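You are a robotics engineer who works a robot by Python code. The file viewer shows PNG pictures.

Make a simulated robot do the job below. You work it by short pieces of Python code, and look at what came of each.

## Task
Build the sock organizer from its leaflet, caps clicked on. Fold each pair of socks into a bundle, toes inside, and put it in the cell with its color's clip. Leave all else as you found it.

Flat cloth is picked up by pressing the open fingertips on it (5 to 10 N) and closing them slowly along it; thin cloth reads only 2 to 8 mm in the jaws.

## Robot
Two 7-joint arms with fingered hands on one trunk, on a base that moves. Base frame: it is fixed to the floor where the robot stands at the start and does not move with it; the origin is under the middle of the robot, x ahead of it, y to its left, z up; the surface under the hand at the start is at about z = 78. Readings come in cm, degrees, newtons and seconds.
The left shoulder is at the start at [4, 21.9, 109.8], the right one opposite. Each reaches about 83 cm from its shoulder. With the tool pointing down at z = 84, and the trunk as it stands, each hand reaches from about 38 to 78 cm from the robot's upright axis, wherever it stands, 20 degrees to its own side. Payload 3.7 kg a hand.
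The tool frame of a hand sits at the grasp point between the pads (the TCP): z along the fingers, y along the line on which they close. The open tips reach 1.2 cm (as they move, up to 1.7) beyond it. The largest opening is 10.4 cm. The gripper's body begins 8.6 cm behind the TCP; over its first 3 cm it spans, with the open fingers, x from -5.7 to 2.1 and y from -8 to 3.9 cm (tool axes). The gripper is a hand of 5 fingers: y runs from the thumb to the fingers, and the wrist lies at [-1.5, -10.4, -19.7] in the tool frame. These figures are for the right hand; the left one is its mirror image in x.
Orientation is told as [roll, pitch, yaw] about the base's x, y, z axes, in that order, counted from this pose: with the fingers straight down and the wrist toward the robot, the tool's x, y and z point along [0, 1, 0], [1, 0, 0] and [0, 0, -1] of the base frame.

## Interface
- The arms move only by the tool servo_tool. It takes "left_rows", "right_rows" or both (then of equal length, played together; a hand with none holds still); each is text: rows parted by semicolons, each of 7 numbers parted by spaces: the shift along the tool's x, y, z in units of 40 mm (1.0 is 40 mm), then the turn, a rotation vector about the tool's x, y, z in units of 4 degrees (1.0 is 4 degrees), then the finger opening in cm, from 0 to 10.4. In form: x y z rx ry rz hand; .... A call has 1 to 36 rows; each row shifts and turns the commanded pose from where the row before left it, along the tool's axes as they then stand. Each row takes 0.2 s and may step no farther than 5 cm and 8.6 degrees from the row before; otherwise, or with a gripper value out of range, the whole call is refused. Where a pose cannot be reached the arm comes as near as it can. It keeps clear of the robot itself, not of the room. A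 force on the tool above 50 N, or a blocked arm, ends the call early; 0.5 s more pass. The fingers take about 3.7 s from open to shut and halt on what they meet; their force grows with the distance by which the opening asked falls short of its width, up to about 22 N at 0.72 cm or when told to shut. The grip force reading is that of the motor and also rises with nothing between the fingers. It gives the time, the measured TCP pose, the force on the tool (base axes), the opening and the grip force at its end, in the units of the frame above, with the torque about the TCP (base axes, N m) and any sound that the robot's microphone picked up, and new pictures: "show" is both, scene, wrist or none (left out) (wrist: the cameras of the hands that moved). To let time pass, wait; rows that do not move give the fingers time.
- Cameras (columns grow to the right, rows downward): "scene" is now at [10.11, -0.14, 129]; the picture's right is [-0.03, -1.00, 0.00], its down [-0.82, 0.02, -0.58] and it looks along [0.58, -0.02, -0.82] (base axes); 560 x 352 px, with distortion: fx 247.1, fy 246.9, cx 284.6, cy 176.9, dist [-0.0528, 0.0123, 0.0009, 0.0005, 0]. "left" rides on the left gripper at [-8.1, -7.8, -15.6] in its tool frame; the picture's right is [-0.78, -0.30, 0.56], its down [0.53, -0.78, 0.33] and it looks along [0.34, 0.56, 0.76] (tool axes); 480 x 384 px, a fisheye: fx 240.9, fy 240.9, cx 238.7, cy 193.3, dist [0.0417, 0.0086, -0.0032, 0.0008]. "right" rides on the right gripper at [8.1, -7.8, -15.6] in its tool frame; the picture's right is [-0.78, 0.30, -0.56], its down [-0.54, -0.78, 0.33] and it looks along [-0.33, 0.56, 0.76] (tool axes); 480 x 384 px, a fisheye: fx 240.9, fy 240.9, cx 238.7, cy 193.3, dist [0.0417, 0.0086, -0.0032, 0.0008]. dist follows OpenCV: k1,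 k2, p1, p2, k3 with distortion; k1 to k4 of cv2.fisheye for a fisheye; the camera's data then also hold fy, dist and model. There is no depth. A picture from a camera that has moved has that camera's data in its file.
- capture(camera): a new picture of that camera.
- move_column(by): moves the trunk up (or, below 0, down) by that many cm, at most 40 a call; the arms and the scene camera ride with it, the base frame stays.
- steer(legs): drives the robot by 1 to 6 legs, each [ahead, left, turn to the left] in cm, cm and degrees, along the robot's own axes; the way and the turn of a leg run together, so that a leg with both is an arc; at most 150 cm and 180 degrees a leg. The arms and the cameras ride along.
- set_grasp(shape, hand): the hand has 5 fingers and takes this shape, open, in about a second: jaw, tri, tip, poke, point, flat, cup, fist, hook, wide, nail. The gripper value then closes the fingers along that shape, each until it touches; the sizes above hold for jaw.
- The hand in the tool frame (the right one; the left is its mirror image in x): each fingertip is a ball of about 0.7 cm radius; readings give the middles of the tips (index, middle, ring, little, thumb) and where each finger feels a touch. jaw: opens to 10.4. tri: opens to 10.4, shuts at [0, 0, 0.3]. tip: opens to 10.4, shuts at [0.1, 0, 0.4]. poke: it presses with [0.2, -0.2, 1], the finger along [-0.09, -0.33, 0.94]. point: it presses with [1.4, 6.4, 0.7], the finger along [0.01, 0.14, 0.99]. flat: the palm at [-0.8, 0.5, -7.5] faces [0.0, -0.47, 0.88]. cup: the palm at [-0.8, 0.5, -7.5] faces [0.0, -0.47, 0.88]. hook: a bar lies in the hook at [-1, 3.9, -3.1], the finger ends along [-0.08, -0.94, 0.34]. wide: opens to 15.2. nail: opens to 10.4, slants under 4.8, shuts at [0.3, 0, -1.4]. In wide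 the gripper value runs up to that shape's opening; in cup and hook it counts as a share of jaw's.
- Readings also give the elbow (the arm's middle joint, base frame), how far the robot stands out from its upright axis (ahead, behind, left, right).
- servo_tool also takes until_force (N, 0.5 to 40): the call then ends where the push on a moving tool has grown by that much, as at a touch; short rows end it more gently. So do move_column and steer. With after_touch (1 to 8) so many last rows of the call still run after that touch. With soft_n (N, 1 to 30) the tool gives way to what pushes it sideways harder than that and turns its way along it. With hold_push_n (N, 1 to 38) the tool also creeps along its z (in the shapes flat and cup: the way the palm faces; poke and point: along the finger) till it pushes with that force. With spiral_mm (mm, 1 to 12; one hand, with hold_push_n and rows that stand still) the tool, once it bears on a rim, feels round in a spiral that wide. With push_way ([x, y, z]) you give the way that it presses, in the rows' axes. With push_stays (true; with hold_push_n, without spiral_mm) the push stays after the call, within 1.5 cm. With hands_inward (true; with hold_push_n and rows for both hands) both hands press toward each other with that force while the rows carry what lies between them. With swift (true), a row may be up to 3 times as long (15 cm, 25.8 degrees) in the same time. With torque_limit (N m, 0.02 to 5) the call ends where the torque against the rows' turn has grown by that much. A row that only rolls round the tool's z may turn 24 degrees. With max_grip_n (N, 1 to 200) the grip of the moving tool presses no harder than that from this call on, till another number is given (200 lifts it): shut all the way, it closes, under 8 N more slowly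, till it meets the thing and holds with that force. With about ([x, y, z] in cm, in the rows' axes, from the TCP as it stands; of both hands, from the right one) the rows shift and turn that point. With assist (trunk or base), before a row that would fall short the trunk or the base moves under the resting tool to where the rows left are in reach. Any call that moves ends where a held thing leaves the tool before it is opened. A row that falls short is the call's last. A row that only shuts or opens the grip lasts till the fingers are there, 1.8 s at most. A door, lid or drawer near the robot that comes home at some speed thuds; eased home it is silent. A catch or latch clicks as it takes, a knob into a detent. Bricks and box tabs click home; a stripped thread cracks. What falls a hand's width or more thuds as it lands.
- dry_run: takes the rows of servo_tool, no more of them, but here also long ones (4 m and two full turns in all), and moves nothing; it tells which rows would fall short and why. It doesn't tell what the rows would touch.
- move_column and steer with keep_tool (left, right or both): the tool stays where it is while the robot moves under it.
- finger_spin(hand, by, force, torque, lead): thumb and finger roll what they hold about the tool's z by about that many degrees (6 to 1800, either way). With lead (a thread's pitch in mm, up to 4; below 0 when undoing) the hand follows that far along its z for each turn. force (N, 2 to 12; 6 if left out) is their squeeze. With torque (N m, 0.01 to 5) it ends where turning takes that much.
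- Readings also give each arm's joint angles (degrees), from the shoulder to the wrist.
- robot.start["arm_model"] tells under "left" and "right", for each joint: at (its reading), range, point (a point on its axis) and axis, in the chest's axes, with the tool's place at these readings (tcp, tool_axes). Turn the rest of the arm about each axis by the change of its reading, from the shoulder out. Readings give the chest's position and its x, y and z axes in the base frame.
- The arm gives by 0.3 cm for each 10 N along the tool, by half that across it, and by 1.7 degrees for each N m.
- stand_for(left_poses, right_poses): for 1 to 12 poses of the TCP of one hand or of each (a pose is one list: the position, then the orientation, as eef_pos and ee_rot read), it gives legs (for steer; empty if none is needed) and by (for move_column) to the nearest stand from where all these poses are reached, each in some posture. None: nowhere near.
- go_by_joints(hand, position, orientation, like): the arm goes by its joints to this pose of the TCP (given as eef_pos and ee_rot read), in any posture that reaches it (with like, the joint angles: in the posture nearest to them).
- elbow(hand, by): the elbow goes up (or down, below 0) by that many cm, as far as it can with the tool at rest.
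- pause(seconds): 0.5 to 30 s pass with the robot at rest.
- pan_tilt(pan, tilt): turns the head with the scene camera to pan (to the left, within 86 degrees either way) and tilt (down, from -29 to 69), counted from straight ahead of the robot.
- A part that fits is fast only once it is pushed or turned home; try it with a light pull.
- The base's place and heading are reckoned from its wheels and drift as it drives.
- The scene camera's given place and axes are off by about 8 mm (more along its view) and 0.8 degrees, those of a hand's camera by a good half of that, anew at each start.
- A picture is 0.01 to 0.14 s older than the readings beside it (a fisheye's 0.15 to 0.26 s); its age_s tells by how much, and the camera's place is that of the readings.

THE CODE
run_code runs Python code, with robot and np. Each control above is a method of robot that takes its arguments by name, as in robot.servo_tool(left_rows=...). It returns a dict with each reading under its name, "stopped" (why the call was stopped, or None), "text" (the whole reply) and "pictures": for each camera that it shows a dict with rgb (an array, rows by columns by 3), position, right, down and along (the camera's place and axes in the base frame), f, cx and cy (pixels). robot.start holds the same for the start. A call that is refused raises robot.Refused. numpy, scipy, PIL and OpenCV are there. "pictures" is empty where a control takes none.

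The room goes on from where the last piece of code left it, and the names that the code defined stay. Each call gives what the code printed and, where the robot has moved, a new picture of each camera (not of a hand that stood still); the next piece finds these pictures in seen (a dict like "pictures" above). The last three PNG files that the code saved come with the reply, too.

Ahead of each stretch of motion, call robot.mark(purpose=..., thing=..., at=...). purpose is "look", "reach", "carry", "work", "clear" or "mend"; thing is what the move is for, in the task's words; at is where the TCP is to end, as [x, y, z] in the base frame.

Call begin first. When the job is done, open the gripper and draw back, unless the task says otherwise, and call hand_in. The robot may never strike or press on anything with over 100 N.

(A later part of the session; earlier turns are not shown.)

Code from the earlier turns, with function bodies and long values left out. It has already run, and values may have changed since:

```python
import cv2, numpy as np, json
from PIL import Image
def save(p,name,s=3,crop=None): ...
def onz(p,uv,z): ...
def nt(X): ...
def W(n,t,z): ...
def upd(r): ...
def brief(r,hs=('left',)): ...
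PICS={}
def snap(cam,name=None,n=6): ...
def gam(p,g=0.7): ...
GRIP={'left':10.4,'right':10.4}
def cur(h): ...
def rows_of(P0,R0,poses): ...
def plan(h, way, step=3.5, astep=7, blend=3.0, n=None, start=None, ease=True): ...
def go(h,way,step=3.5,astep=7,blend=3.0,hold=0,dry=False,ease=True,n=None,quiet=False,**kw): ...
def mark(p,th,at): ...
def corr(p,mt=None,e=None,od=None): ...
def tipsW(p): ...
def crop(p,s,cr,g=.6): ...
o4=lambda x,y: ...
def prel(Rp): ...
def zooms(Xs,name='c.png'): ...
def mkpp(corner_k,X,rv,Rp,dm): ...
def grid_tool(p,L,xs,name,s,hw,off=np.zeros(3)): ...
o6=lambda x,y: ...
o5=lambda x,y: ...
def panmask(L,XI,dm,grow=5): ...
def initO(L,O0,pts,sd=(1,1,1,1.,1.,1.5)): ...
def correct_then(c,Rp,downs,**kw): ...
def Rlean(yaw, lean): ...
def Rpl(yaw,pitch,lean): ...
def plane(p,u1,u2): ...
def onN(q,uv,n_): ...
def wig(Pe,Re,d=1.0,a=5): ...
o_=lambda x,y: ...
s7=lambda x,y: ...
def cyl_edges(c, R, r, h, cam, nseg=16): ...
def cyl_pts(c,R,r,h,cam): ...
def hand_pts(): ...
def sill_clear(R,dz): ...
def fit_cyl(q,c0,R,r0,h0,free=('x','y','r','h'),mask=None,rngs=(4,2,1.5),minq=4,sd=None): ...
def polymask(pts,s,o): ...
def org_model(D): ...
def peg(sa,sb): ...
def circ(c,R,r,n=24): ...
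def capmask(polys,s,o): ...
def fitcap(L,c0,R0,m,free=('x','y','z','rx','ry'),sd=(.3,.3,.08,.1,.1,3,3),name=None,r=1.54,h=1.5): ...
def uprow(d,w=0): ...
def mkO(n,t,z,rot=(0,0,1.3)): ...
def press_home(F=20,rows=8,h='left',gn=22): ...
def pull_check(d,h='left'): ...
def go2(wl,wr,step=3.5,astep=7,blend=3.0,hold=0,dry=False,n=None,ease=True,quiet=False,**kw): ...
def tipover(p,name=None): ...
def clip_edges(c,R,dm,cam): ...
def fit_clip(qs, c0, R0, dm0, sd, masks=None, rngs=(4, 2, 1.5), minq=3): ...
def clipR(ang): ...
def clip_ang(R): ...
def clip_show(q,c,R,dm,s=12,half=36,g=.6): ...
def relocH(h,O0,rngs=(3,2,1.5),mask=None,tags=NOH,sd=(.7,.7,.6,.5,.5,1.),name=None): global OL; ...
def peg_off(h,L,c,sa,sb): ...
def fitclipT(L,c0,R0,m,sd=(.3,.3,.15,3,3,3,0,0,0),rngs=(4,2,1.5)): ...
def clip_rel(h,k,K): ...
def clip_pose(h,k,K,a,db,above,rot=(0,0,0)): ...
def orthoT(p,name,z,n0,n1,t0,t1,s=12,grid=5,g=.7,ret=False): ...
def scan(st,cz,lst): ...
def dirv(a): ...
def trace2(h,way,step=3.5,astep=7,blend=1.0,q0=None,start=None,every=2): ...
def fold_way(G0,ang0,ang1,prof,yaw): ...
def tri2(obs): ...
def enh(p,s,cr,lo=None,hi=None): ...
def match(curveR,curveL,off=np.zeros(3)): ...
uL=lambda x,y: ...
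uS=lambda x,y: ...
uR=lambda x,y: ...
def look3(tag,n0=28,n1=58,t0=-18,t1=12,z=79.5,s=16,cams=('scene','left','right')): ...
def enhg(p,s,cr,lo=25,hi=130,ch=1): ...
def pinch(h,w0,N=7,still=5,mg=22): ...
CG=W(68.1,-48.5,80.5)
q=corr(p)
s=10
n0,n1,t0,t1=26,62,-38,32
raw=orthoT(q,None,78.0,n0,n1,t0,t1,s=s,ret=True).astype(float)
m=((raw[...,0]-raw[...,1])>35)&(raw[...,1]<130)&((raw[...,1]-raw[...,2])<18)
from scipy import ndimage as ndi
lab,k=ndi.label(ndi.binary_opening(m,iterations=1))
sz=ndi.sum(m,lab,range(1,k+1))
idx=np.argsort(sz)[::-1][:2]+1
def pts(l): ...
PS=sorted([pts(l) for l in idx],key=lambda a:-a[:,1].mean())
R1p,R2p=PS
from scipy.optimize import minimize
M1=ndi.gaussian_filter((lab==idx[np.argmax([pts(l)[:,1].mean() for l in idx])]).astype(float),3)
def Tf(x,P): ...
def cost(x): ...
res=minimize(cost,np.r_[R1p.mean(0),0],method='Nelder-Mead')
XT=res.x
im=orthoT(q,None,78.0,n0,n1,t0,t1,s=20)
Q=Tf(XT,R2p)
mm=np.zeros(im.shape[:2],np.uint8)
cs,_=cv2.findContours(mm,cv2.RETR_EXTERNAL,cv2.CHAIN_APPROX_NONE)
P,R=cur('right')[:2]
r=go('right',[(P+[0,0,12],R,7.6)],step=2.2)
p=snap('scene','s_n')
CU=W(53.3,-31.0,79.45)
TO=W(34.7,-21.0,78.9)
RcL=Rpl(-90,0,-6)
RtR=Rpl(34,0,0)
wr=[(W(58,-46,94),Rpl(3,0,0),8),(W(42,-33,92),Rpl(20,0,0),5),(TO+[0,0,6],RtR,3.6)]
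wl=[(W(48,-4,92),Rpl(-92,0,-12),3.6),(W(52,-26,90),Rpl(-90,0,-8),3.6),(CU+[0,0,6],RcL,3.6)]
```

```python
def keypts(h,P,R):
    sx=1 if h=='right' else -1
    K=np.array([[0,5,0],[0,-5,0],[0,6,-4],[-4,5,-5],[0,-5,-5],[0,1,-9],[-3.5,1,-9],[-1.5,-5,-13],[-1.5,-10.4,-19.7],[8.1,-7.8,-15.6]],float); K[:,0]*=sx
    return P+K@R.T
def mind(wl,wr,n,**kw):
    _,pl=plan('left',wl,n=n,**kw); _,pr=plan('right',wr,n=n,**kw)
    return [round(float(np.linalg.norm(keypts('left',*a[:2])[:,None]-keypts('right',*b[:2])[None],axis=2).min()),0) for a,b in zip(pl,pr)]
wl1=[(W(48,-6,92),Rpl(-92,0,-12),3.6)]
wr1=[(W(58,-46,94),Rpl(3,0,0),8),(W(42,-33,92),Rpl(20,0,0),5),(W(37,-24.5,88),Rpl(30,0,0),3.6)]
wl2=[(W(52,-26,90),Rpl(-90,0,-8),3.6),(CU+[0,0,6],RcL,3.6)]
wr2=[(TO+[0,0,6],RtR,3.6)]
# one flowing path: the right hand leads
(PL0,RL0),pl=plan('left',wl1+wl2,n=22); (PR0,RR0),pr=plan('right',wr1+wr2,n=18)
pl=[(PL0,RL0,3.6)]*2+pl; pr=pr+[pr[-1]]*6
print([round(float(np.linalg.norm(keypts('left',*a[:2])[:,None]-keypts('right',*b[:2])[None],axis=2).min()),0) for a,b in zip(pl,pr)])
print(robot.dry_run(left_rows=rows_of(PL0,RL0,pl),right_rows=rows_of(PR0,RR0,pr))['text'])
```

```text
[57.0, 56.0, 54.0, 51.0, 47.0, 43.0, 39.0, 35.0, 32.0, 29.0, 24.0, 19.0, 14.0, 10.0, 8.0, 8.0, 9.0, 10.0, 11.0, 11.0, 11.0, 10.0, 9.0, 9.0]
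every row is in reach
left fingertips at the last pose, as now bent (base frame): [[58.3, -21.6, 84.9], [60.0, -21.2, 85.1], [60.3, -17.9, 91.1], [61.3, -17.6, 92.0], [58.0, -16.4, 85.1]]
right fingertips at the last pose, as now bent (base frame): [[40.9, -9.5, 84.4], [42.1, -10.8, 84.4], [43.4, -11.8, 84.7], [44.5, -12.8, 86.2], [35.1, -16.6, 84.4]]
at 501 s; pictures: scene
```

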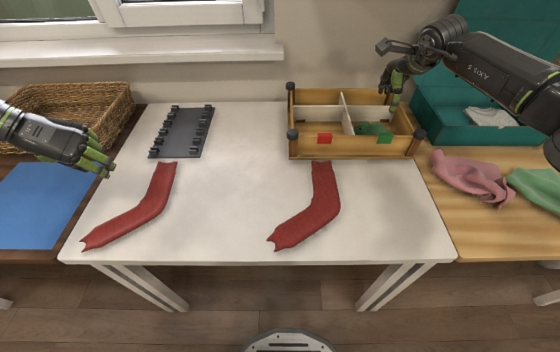

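```python
mark('reach','red sock',TO+[0,0,6])
r=upd(robot.set_grasp(shape='tri',hand='right')); GRIP['right']=10.4
wr1=[(W(58,-46,94),Rpl(3,0,0),8.2),(W(42,-33,92),Rpl(20,0,0),4.8),(W(37,-24.5,88),Rpl(30,0,0),3.6)]
(PL0,RL0),pl=plan('left',wl1+wl2,n=21); (PR0,RR0),pr=plan('right',wr1+wr2,n=18)
pl=[(PL0,RL0,3.6)]*4+pl; pr=pr+[pr[-1]]*7
r=upd(robot.servo_tool(left_rows=rows_of(PL0,RL0,pl),right_rows=rows_of(PR0,RR0,pr))); GRIP['left']=3.6; GRIP['right']=3.6; brief(r,('left','right'))
pL=snap('left','l_o'); pR=snap('right','r_o')
a=orthoT(pL,None,78.6,28,62,-40,-10,s=22); b=orthoT(pR,None,78.05,28,62,-40,-10,s=22)
for im,p in ((a,pL),(b,pR)):
    for X in tipsW(p)[[0,1,4]]:
        x=nt(X); cv2.circle(im,(int((-10-x[1])*22),int((62-x[0])*22)),15,(255,255,0),1)
Image.fromarray(np.hstack([a,b])).save('o.png')
```

```text
t 507.9 stopped None base [2.98, -21.34, 12.0] chest z 110.21
left pos [58.59, -18.92, 85.34] nt [ 53.21 -30.97  85.34] rot [6.0, 0.2, -78.1] F [-0.4, 0.0, 0.0] M [0.03, -0.05, 0.03] w 3.64 gf 0.1 q [66.4, 1.7, -55.0, 62.1, 72.7, -74.6, -44.7] elb [31.5, 6.4, 98.59]
right pos [38.26, -13.25, 84.74] nt [ 34.56 -21.1   84.74] rot [0.2, -0.2, 46.4] F [0.2, 0.4, 0.0] M [-0.06, 0.03, 0.01] w 3.64 gf 0.0 q [84.5, 28.7, -97.6, 130.8, -136.4, 73.4, -104.6] elb [42.29, -49.21, 107.29]
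  | left joints allow a turn about the tool's z of: [30.0, -90.0]
  | right joints allow a turn about the tool's z of: [140.0, -40.0]
at 508 s; pictures: scene, right, left, o.png
```

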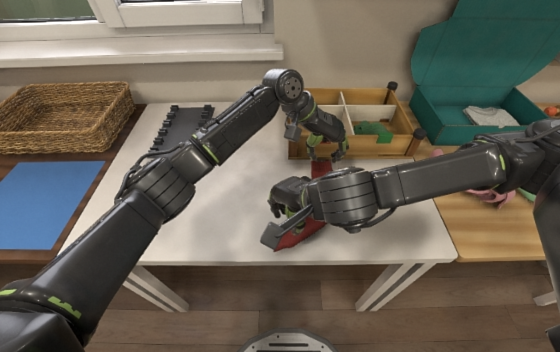

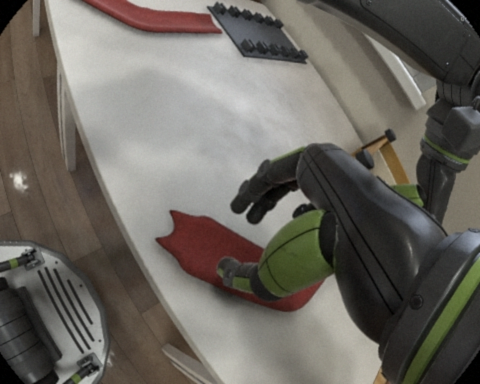

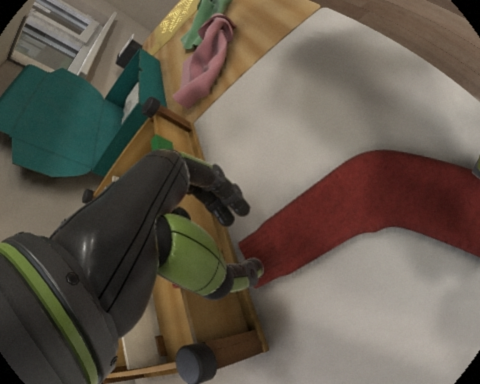

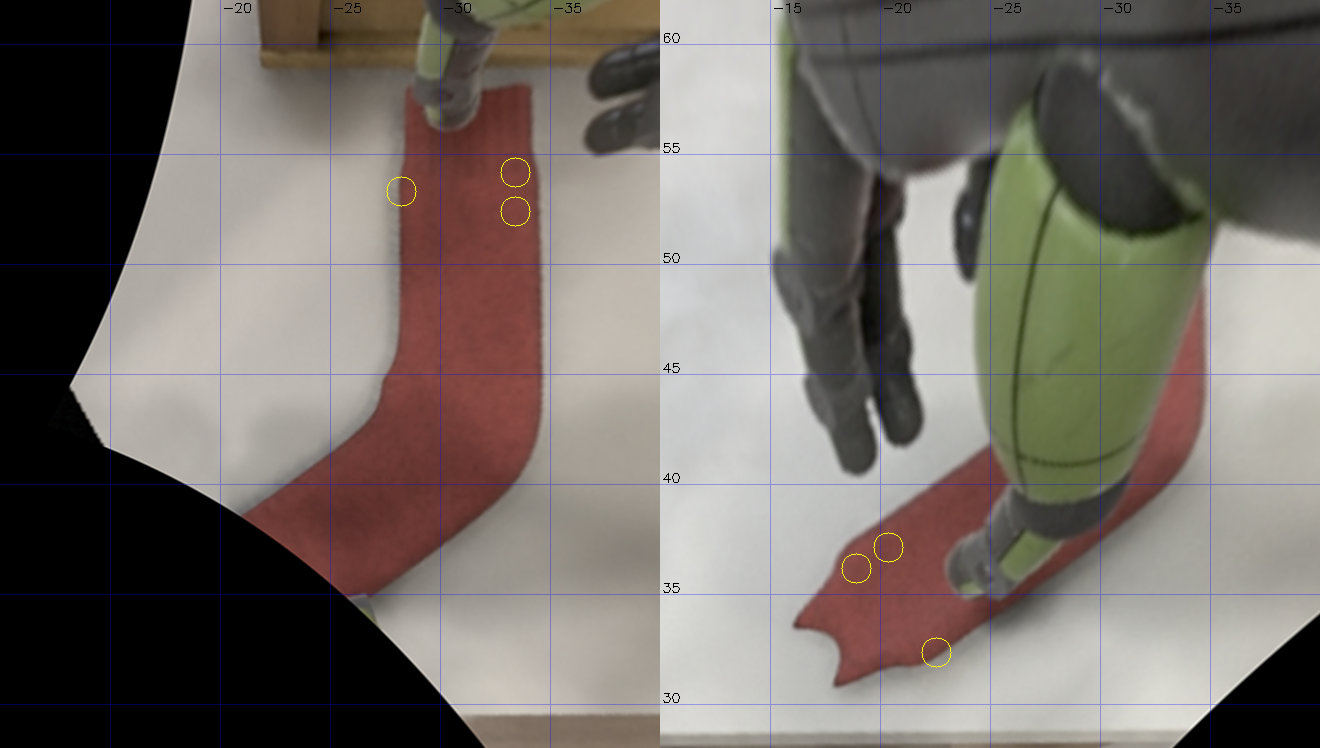

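```python
CU=W(53.3,-31.4,79.45); TO=W(34.8,-20.95,78.9)
mark('reach','red sock',TO)
r=go2([(CU+[0,0,2.5],RcL,3.6),(CU+[0,0,.6],RcL,3.6)],[(TO+[0,0,2.5],RtR,3.6),(TO+[0,0,.6],RtR,3.6)],step=1.8,blend=1)
mark('work','red sock: pinch',TO)
ws=[3.6]*5+[3.2,2.8,2.4,2.0,1.6,1.2,.6,0,0]; rows=';'.join('0 0 0 0 0 0 %.2f'%w for w in ws)
r=upd(robot.servo_tool(left_rows=rows,right_rows=rows,hold_push_n=7,max_grip_n=22)); GRIP['left']=0; GRIP['right']=0; brief(r,('left','right'))
pL=snap('left','l_p'); pR=snap('right','r_p')
Image.fromarray(np.hstack([crop(pL,3,(150,100,400,330),.6),crop(pR,3,(100,100,350,330),.6)])).save('o.png')
```

```text
t 509.3 stopped None base [2.98, -21.34, 12.0] chest z 110.21
left pos [58.76, -19.28, 80.09] nt [ 53.3  -31.36  80.09] rot [6.0, 0.2, -77.6] F [0.1, -0.4, -0.1] M [0.07, 0.02, 0.01] w 3.64 gf 0.1 q [62.1, 0.6, -56.2, 58.4, 70.7, -69.7, -48.3] elb [30.6, 5.51, 96.41]
right pos [38.53, -13.07, 79.46] nt [ 34.86 -20.98  79.46] rot [-0.2, 0.1, 46.5] F [0.2, 0.4, 0.3] M [-0.08, 0.04, 0.01] w 3.64 gf 0.1 q [78.3, 27.8, -102.5, 126.8, -145.4, 70.3, -104.2] elb [41.89, -48.9, 104.0]
  | left joints allow a turn about the tool's z of: [30.0, -90.0]
  | right joints allow a turn about the tool's z of: [120.0, -40.0]
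t 514.4 stopped None base [2.98, -21.34, 12.0] chest z 110.21
left pos [58.84, -19.51, 79.6] nt [ 53.33 -31.6   79.6 ] rot [6.1, -0.2, -77.6] F [0.4, -0.7, 7.9] M [-0.05, 0.05, 0.03] w 0.65 gf 22.3 q [61.7, 0.0, -56.0, 57.1, 70.8, -68.9, -49.5] elb [30.59, 5.21, 96.21]
right pos [38.65, -12.99, 78.89] nt [ 35.   -20.93  78.89] rot [-0.2, -0.3, 46.4] F [2.0, -0.6, 7.5] M [0.0, 0.02, 0.0] w 0.65 gf 22.1 q [77.4, 27.8, -102.9, 126.0, -146.8, 69.6, -104.1] elb [41.8, -48.9, 103.5]
  | left_mean force: [-0.04, -0.85, 6.2]
  | right_mean force: [0.61, 0.52, 6.21]
  | left joints allow a turn about the tool's z of: [30.0, -90.0]
  | right joints allow a turn about the tool's z of: [110.0, -50.0]
at 515 s; pictures: scene, right, left, o.png
```

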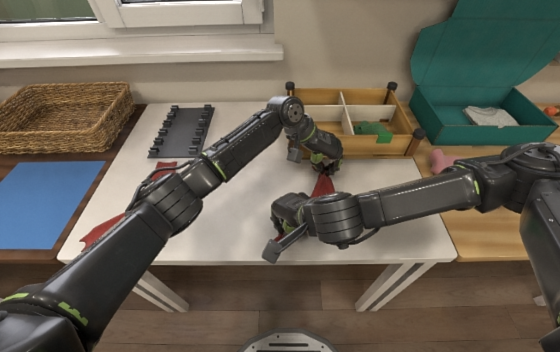

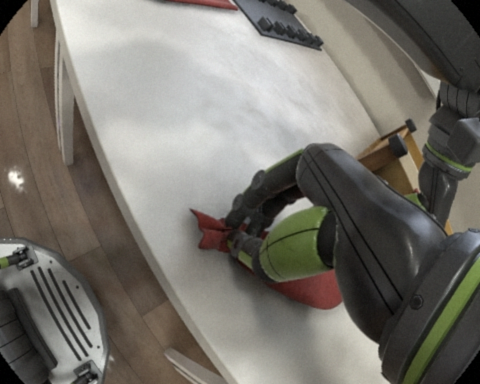

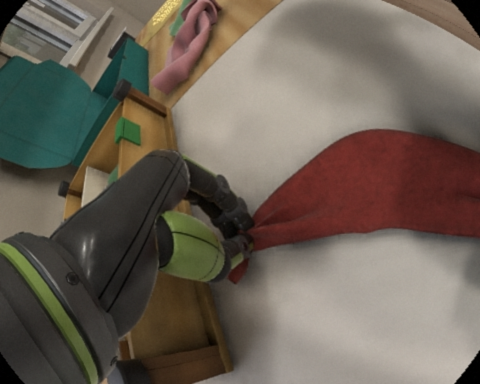

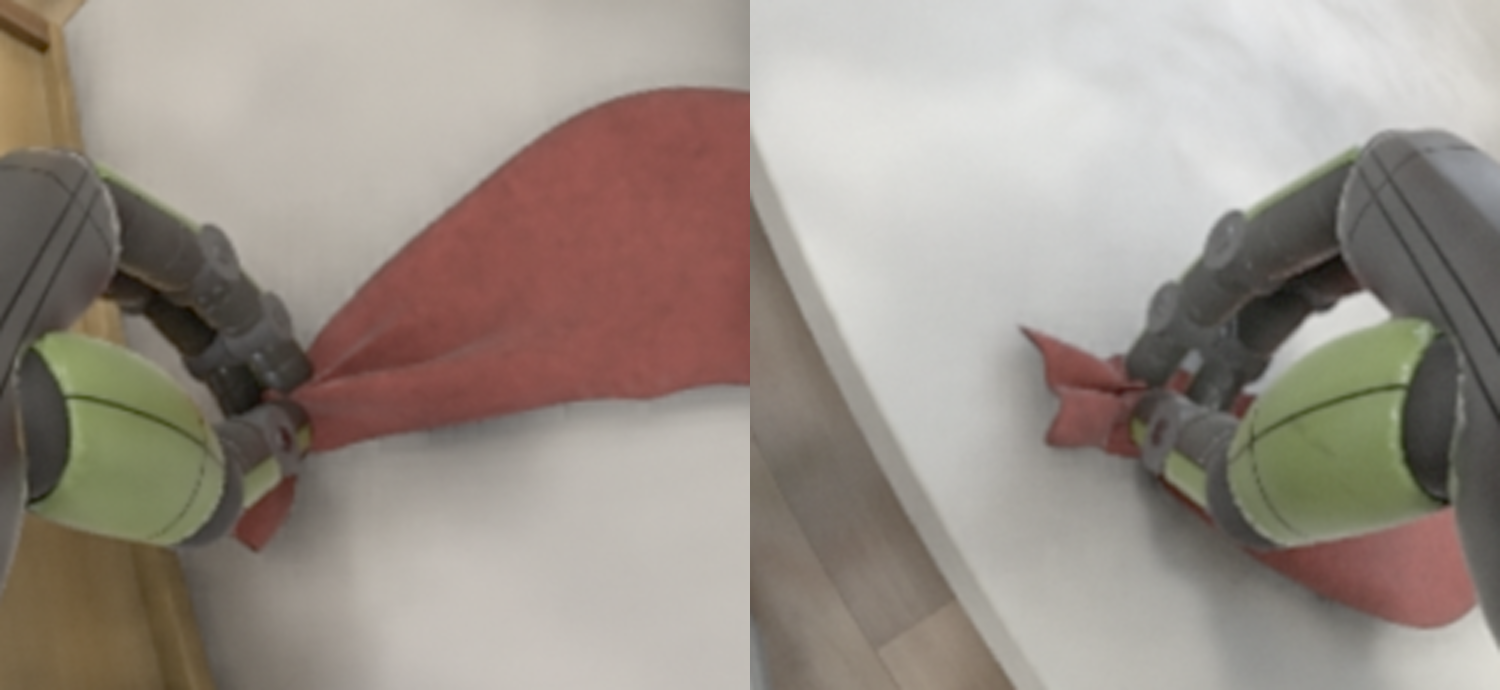

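```python
PL,RL=cur('left')[:2]; PR,RR=cur('right')[:2]
d=lambda n,t,z:W(n,t,z)
wl=[(PL+d(-.6,0.3,5),RcL,0),(PL+d(-2.5,5,10),RcL,0),(PL+d(-4.2,13.8,11.5),RcL,0)]
wr=[(PR+d(-.6,0.3,5),RtR,0),(PR+d(-2.5,5,10),RtR,0),(PR+d(-4.2,13.8,11.5),RtR,0)]
nrm=np.array([-.47,-.88])
lay=[(7.6,8),(7.2,5.2),(5,2.6),(1.8,1.2),(0,.8)]
layL=[(PL+d(-.6+a*nrm[0],20.5+a*nrm[1],b),RcL,0) for a,b in lay]
layR=[(PR+d(-.6+a*nrm[0],20.5+a*nrm[1],b),RtR,0) for a,b in lay]
trace2('left',wl+layL,every=3); trace2('right',wr+layR,every=3)
go2(wl+layL,wr+layR,dry=True)
```

```text
0 [ 53. -32.  81.] [ 62   0 -56  58  71 -70 -49] err 0.00 mg 23 elb [31. -1. 97.] wr [ 53. -21. 100.] cam [ 43. -24.  95.]
3 [ 51. -28.  88.] [ 66   8 -53  73  74 -79 -40] err 0.01 mg 31 elb [32.  3. 98.] wr [ 51. -17. 108.] cam [ 42. -20. 103.]
6 [ 49. -19.  91.] [ 64  21 -48  87  80 -85 -39] err 0.01 mg 30 elb [30. 10. 98.] wr [ 49.  -8. 111.] cam [ 40. -11. 106.]
9 [ 50. -16.  83.] [ 55  25 -49  84  78 -79 -48] err 0.01 mg 36 elb [28. 12. 95.] wr [ 49.  -6. 103.] cam [40. -8. 98.]
12 [ 53. -11.  80.] [ 55  27 -47  75  81 -78 -60] err 0.00 mg 37 elb [27. 13. 95.] wr [ 52.  -1. 100.] cam [43. -3. 95.]
0 [ 35. -21.  80.] [  79   28 -102  127 -145   70 -104] err 0.00 mg 17 elb [ 31. -57. 104.] wr [ 27. -28. 100.] cam [ 24. -19.  96.]
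3 [ 33. -17.  88.] [  87   20  -94  129 -131   79 -101] err 0.01 mg 15 elb [ 33. -53. 109.] wr [ 25. -24. 107.] cam [ 22. -15. 103.]
6 [31. -8. 90.] [  89    1  -90  117 -127   85  -97] err 0.01 mg 24 elb [ 34. -43. 110.] wr [ 23. -15. 110.] cam [ 20.  -6. 106.]
9 [32. -5. 82.] [  82   -3 -100  109 -138   79  -95] err 0.01 mg 20 elb [ 33. -40. 105.] wr [ 24. -12. 102.] cam [21. -3. 98.]
12 [34. -0. 80.] [  79  -11 -101   93 -138   72 -100] err 0.00 mg 12 elb [ 32. -36. 104.] wr [27. -7. 99.] cam [23.  2. 95.]
13 every row is in reach
left fingertips at the last pose, as now bent (base frame): [[53.3, -0.6, 79.6], [54.9, 0.2, 79.9], [55.5, 1.3, 86.7], [56.6, 1.8, 87.4], [53.6, 0.9, 79.9]]
right fingertips at the last pose, as now bent (base frame): [[33.5, 8.1, 78.9], [34.7, 6.6, 79.1], [35.1, 4.9, 85.7], [35.8, 3.9, 86.3], [33.1, 6.7, 79.1]]
at 515 s; pictures: scene
```

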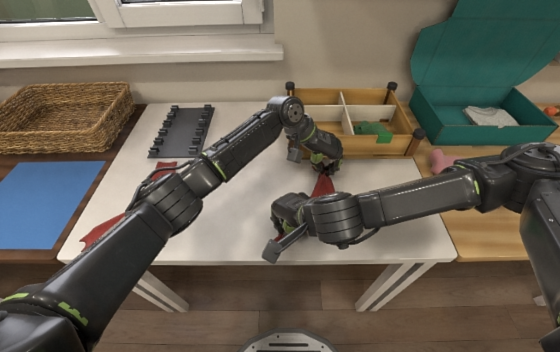

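```python
PLr,PRr=PL.copy(),PR.copy()
mark('carry','red sock',PR+d(-.6,44.5,.8))
r=go2(wl,wr,step=2.6)
r=upd(robot.steer(legs=[[0,24,0]])); brief(r,('left','right'))
pL=snap('left','l_q'); pR=snap('right','r_q'); pS=snap('scene','s_q')
a=orthoT(pL,None,78.6,26,62,2,32,s=16); b=orthoT(pR,None,78.05,26,62,2,32,s=16); c=orthoT(corr(pS),None,78.0,26,62,2,32,s=16)
Image.fromarray(np.hstack([c,a,b])).save('o.png')
```

```text
t 517.9 stopped None base [2.98, -21.34, 12.0] chest z 110.21
left pos [51.8, -6.74, 90.65] nt [ 49.18 -17.62  90.65] rot [5.9, 0.0, -77.5] F [-0.5, -0.5, -0.6] M [0.06, -0.05, 0.05] w 0.29 gf 22.2 q [62.2, 22.8, -46.1, 88.7, 79.7, -86.0, -39.1] elb [26.51, 17.21, 97.6]
right pos [31.51, -0.43, 89.93] nt [30.7  -7.13 89.93] rot [-0.3, 0.0, 46.3] F [0.4, 0.4, 0.0] M [-0.07, 0.04, 0.02] w 0.25 gf 22.1 q [89.4, -0.7, -90.6, 116.4, -127.7, 85.7, -95.8] elb [41.99, -33.09, 109.89]
  | left joints allow a turn about the tool's z of: [130.0, -70.0]
  | right joints allow a turn about the tool's z of: [70.0, -50.0]
t 520.2 stopped None base [-1.71, 1.93, 11.9] chest z 110.23
left pos [46.87, 16.62, 90.64] nt [49.33  6.25 90.64] rot [5.9, -0.1, -77.4] F [-0.4, -0.6, -0.2] M [0.11, -0.02, 0.04] w 0.29 gf 22.1 q [62.2, 22.9, -46.0, 88.7, 79.7, -86.0, -39.2] elb [21.6, 40.48, 97.61]
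right pos [26.55, 22.9, 89.91] nt [30.82 16.72 89.91] rot [-0.1, 0.6, 46.5] F [0.6, 0.4, 0.0] M [-0.07, 0.06, 0.03] w 0.25 gf 21.8 q [89.4, -0.6, -90.4, 116.2, -127.0, 85.5, -96.1] elb [37.2, -9.79, 109.89]
at 520 s; pictures: scene, right, left, o.png
```

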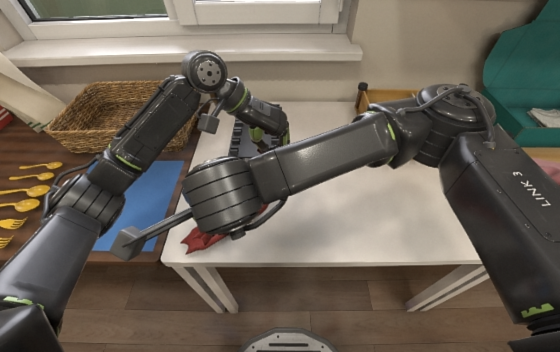

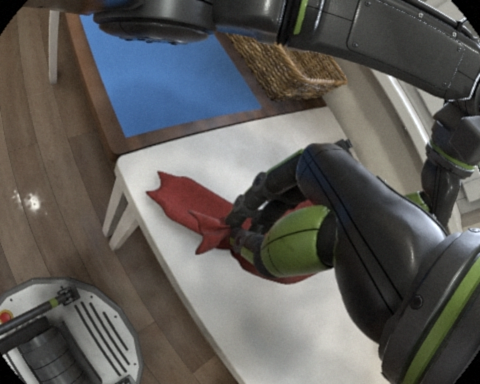

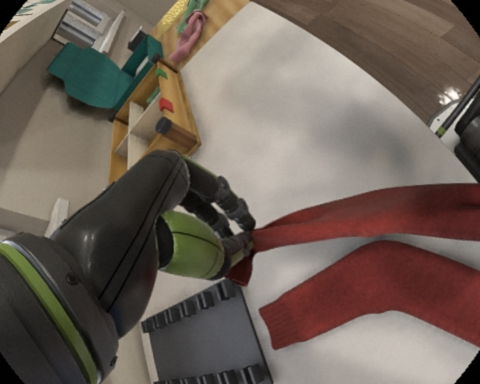

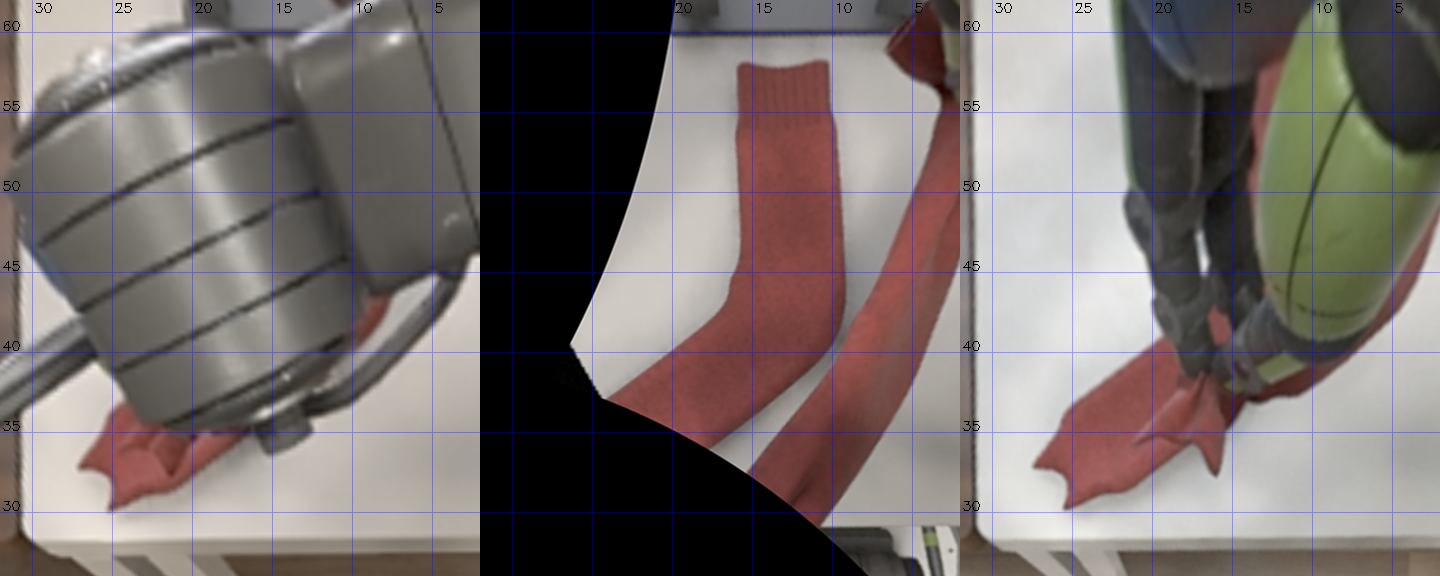

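```python
Image.fromarray(np.hstack([crop(pL,3,(215,140,480,370),.6),crop(pR,3,(130,120,360,350),.6)])).save('o.png')
print(nt(pL['position']),nt(pR['position']))
for uv in [(350,198),(380,189),(410,185),(440,183)]:
    print(uv,[nt(onz(pL,np.array(uv,float),z)).round(1) for z in (81,83,85)])
for uv in [(380,236),(410,237),(350,237)]:
    print('inner',uv,[nt(onz(pL,np.array(uv,float),z)).round(1) for z in (85,87,89)])
for uv in [(270,281),(285,283),(300,280)]:
    print(uv,[nt(onz(pR,np.array(uv,float),z)).round(1) for z in (81,83,85)])
```

```text
[ 39.63  14.01 105.3 ] [ 19.97  19.18 105.57]
(350, 198) [array([41.3,  4.7, 81. ]), array([41.1,  5.5, 83. ]), array([41. ,  6.3, 85. ])]
(380, 189) [array([38.2,  5.8, 81. ]), array([38.3,  6.5, 83. ]), array([38.4,  7.2, 85. ])]
(410, 185) [array([35.5,  7.3, 81. ]), array([35.8,  7.8, 83. ]), array([36.2,  8.4, 85. ])]
(440, 183) [array([33. ,  8.9, 81. ]), array([33.6,  9.3, 83. ]), array([34.1,  9.7, 85. ])]
inner (380, 236) [array([40.5, 10.5, 85. ]), array([40.4, 10.8, 87. ]), array([40.3, 11.2, 89. ])]
inner (410, 237) [array([38.5, 11.8, 85. ]), array([38.6, 12. , 87. ]), array([38.7, 12.2, 89. ])]
inner (350, 237) [array([42.7,  9.2, 85. ]), array([42.4,  9.7, 87. ]), array([42.1, 10.1, 89. ])]
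(270, 281) [array([38.1,  8. , 81. ]), array([36.7,  8.9, 83. ]), array([35.2,  9.8, 85. ])]
(285, 283) [array([40.2,  6.2, 81. ]), array([38.6,  7.3, 83. ]), array([36.9,  8.3, 85. ])]
(300, 280) [array([43. ,  4.8, 81. ]), array([41.1,  5.9, 83. ]), array([39.2,  7.1, 85. ])]
at 520 s; pictures: o.png
```

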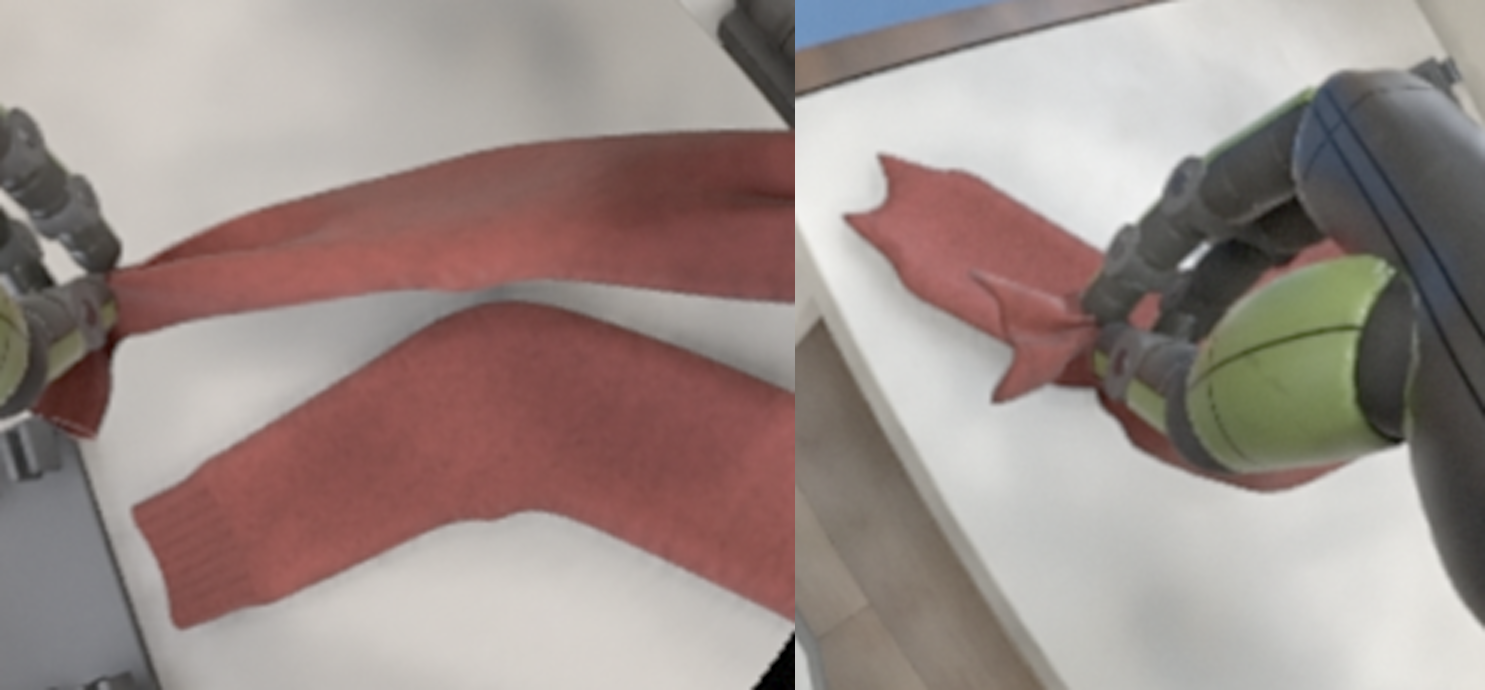

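```python
TL=W(53.3,12.75,79.6); TR=W(34.3,22.5,78.9)
lay=[(3.9,8.5),(3.6,6.2),(2.7,4.2),(1.6,2.5),(0.6,1.4),(0,.9)]
layL=[(TL+d(a*nrm[0],a*nrm[1],b),RcL,0) for a,b in lay]
layR=[(TR+d(a*nrm[0],a*nrm[1],b),RtR,0) for a,b in lay]
mark('carry','red sock',layR[-1][0])
r=go2(layL,layR,step=1.3,blend=1.0)
pL=snap('left','l_r'); pR=snap('right','r_r'); pS=snap('scene','s_r')
a=orthoT(pL,None,78.9,26,62,2,32,s=20); b=orthoT(pR,None,78.35,26,62,2,32,s=20)
Image.fromarray(np.hstack([a,b])).save('o.png')
Image.fromarray(np.hstack([crop(pL,3,(215,100,480,330),.6),crop(pR,3,(130,120,360,350),.6)])).save('c1.png')
```

```text
t 523.5 stopped None base [-1.71, 1.93, 11.9] chest z 110.25
left pos [49.34, 23.78, 80.49] nt [53.27 12.72 80.49] rot [5.9, -0.1, -77.4] F [-0.4, 0.0, -0.3] M [0.0, -0.03, 0.02] w 0.29 gf 22.0 q [54.6, 26.4, -45.6, 75.3, 80.2, -79.3, -59.2] elb [18.81, 41.8, 94.61]
right pos [28.75, 29.23, 79.8] nt [34.32 22.43 79.8 ] rot [-0.1, 0.0, 46.1] F [0.1, 0.5, 0.1] M [-0.09, 0.0, -0.01] w 0.25 gf 21.9 q [70.4, -7.8, -93.8, 96.6, -144.9, 79.6, -106.2] elb [34.01, -6.49, 99.69]
  | left joints allow a turn about the tool's z of: [80.0, -70.0]
  | right joints allow a turn about the tool's z of: [40.0, -50.0]
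at 523 s; pictures: scene, right, left, o.png, c1.png
```

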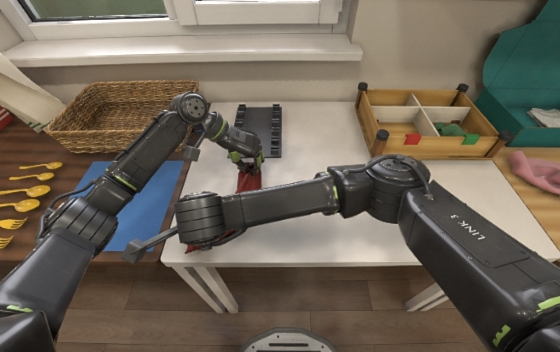

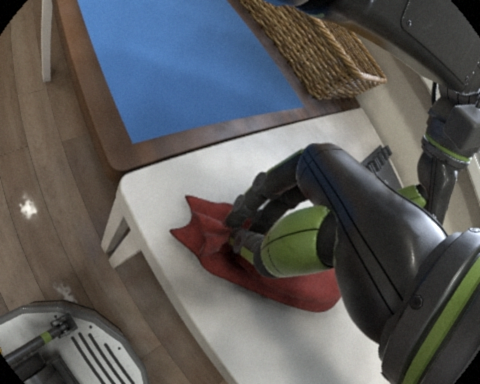

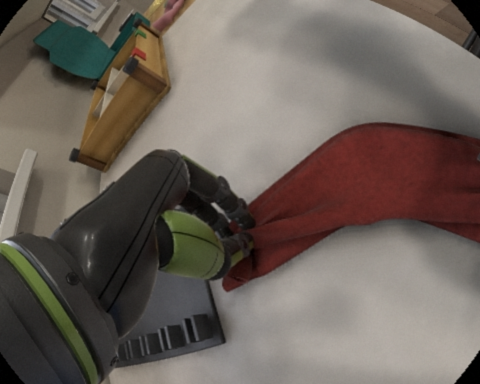

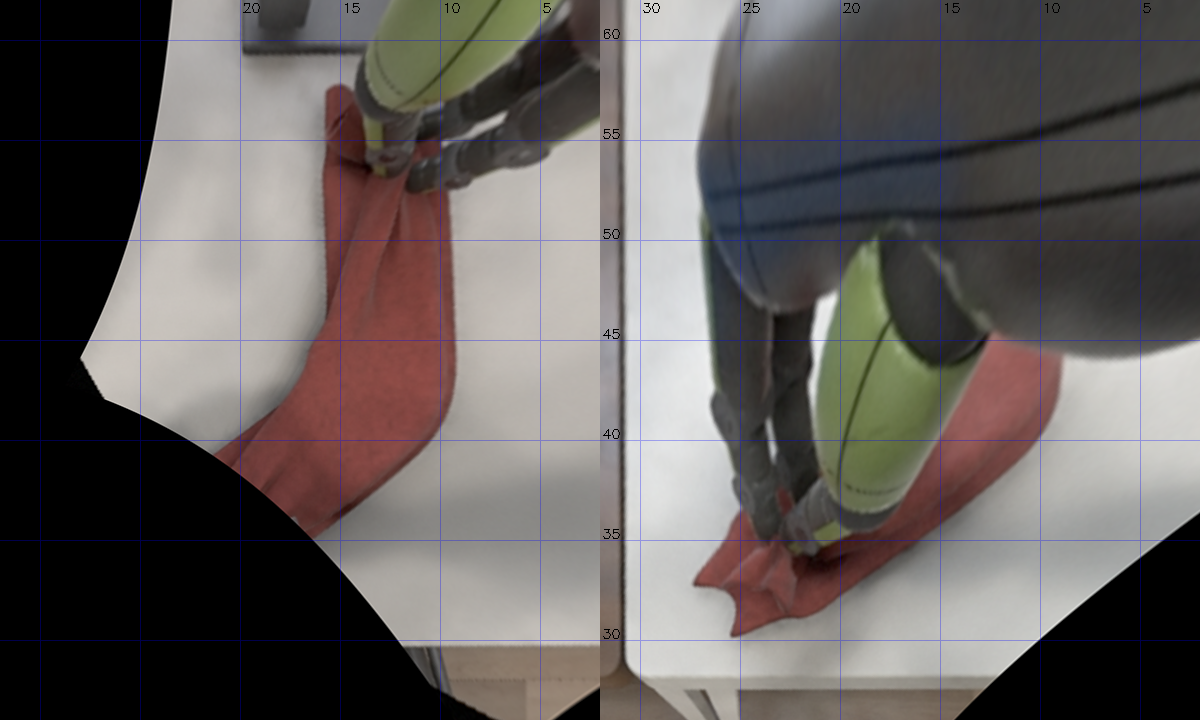

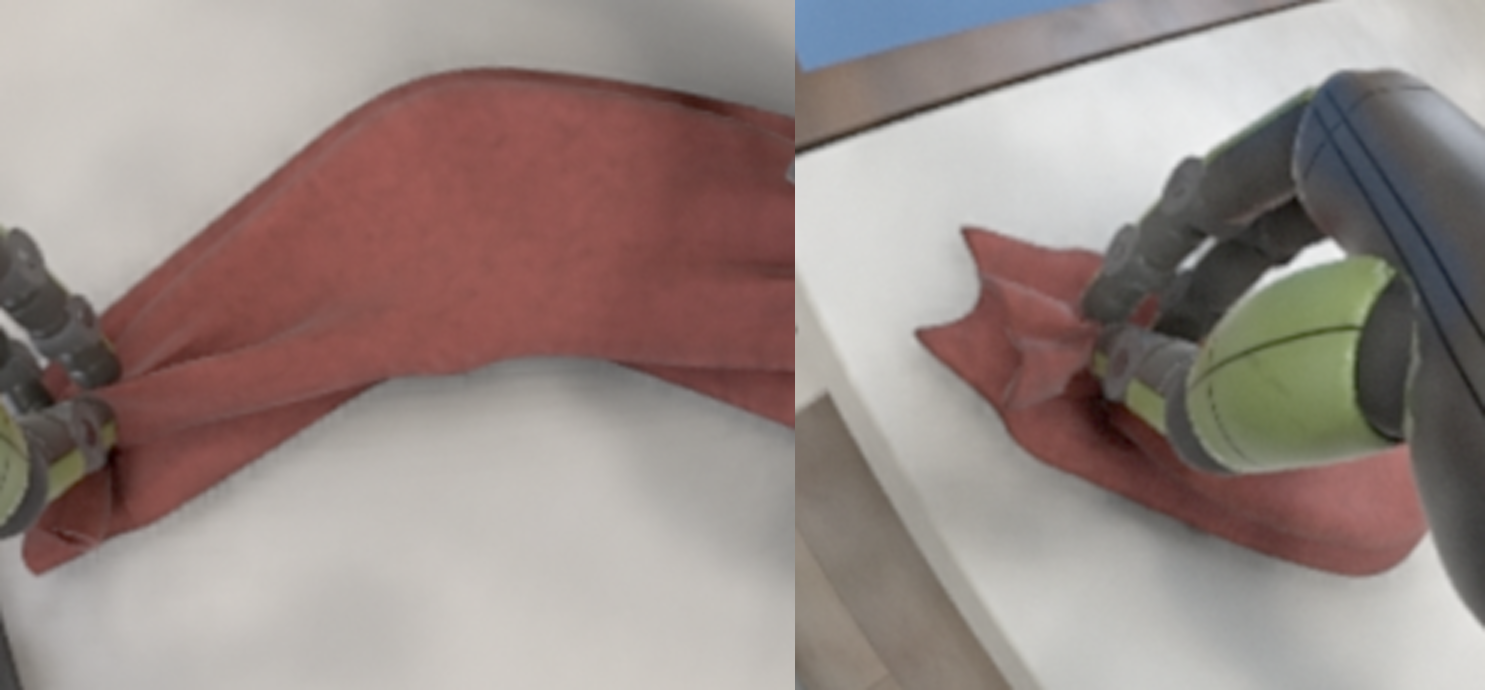

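```python
PL,RL=cur('left')[:2]; PR,RR=cur('right')[:2]
mark('clear','red sock',PR+[0,0,5])
rows=';'.join('0 0 0 0 0 0 %.2f'%w for w in [1.3,1.9,2.5,3.1,3.7,4.3,4.6])
r=upd(robot.servo_tool(left_rows=rows,right_rows=rows)); GRIP['left']=4.6; GRIP['right']=4.6
r=go2([(PL+[0,0,5],RL,4.6)],[(PR+[0,0,5],RR,4.6)],step=1.8)
pL=snap('left','l_s'); pR=snap('right','r_s'); pS=snap('scene','s_s')
a=orthoT(pL,None,78.9,26,62,2,32,s=20); b=orthoT(pR,None,78.35,26,62,2,32,s=20)
Image.fromarray(np.hstack([a,b])).save('o.png')
Image.fromarray(np.hstack([crop(pL,3,(215,100,480,330),.6),crop(pR,3,(130,120,360,350),.6)])).save('c1.png')
```

```text
t 528.3 stopped None base [-1.71, 1.93, 11.9] chest z 110.25
left pos [49.31, 23.76, 85.55] nt [53.24 12.71 85.55] rot [5.9, -0.1, -77.4] F [0.0, -0.4, -0.5] M [0.04, -0.01, 0.02] w 4.43 gf 0.1 q [58.8, 26.8, -44.3, 77.9, 81.7, -83.8, -54.8] elb [19.7, 42.21, 96.5]
right pos [28.74, 29.26, 84.86] nt [34.31 22.47 84.86] rot [0.0, 0.0, 46.1] F [0.4, 0.3, 0.1] M [-0.05, 0.06, 0.04] w 4.57 gf 0.0 q [75.5, -8.3, -89.0, 99.1, -139.2, 84.0, -107.1] elb [34.8, -6.0, 102.49]
  | left joints allow a turn about the tool's z of: [90.0, -70.0]
  | right joints allow a turn about the tool's z of: [40.0, -50.0]
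at 528 s; pictures: scene, right, left, o.png, c1.png
```

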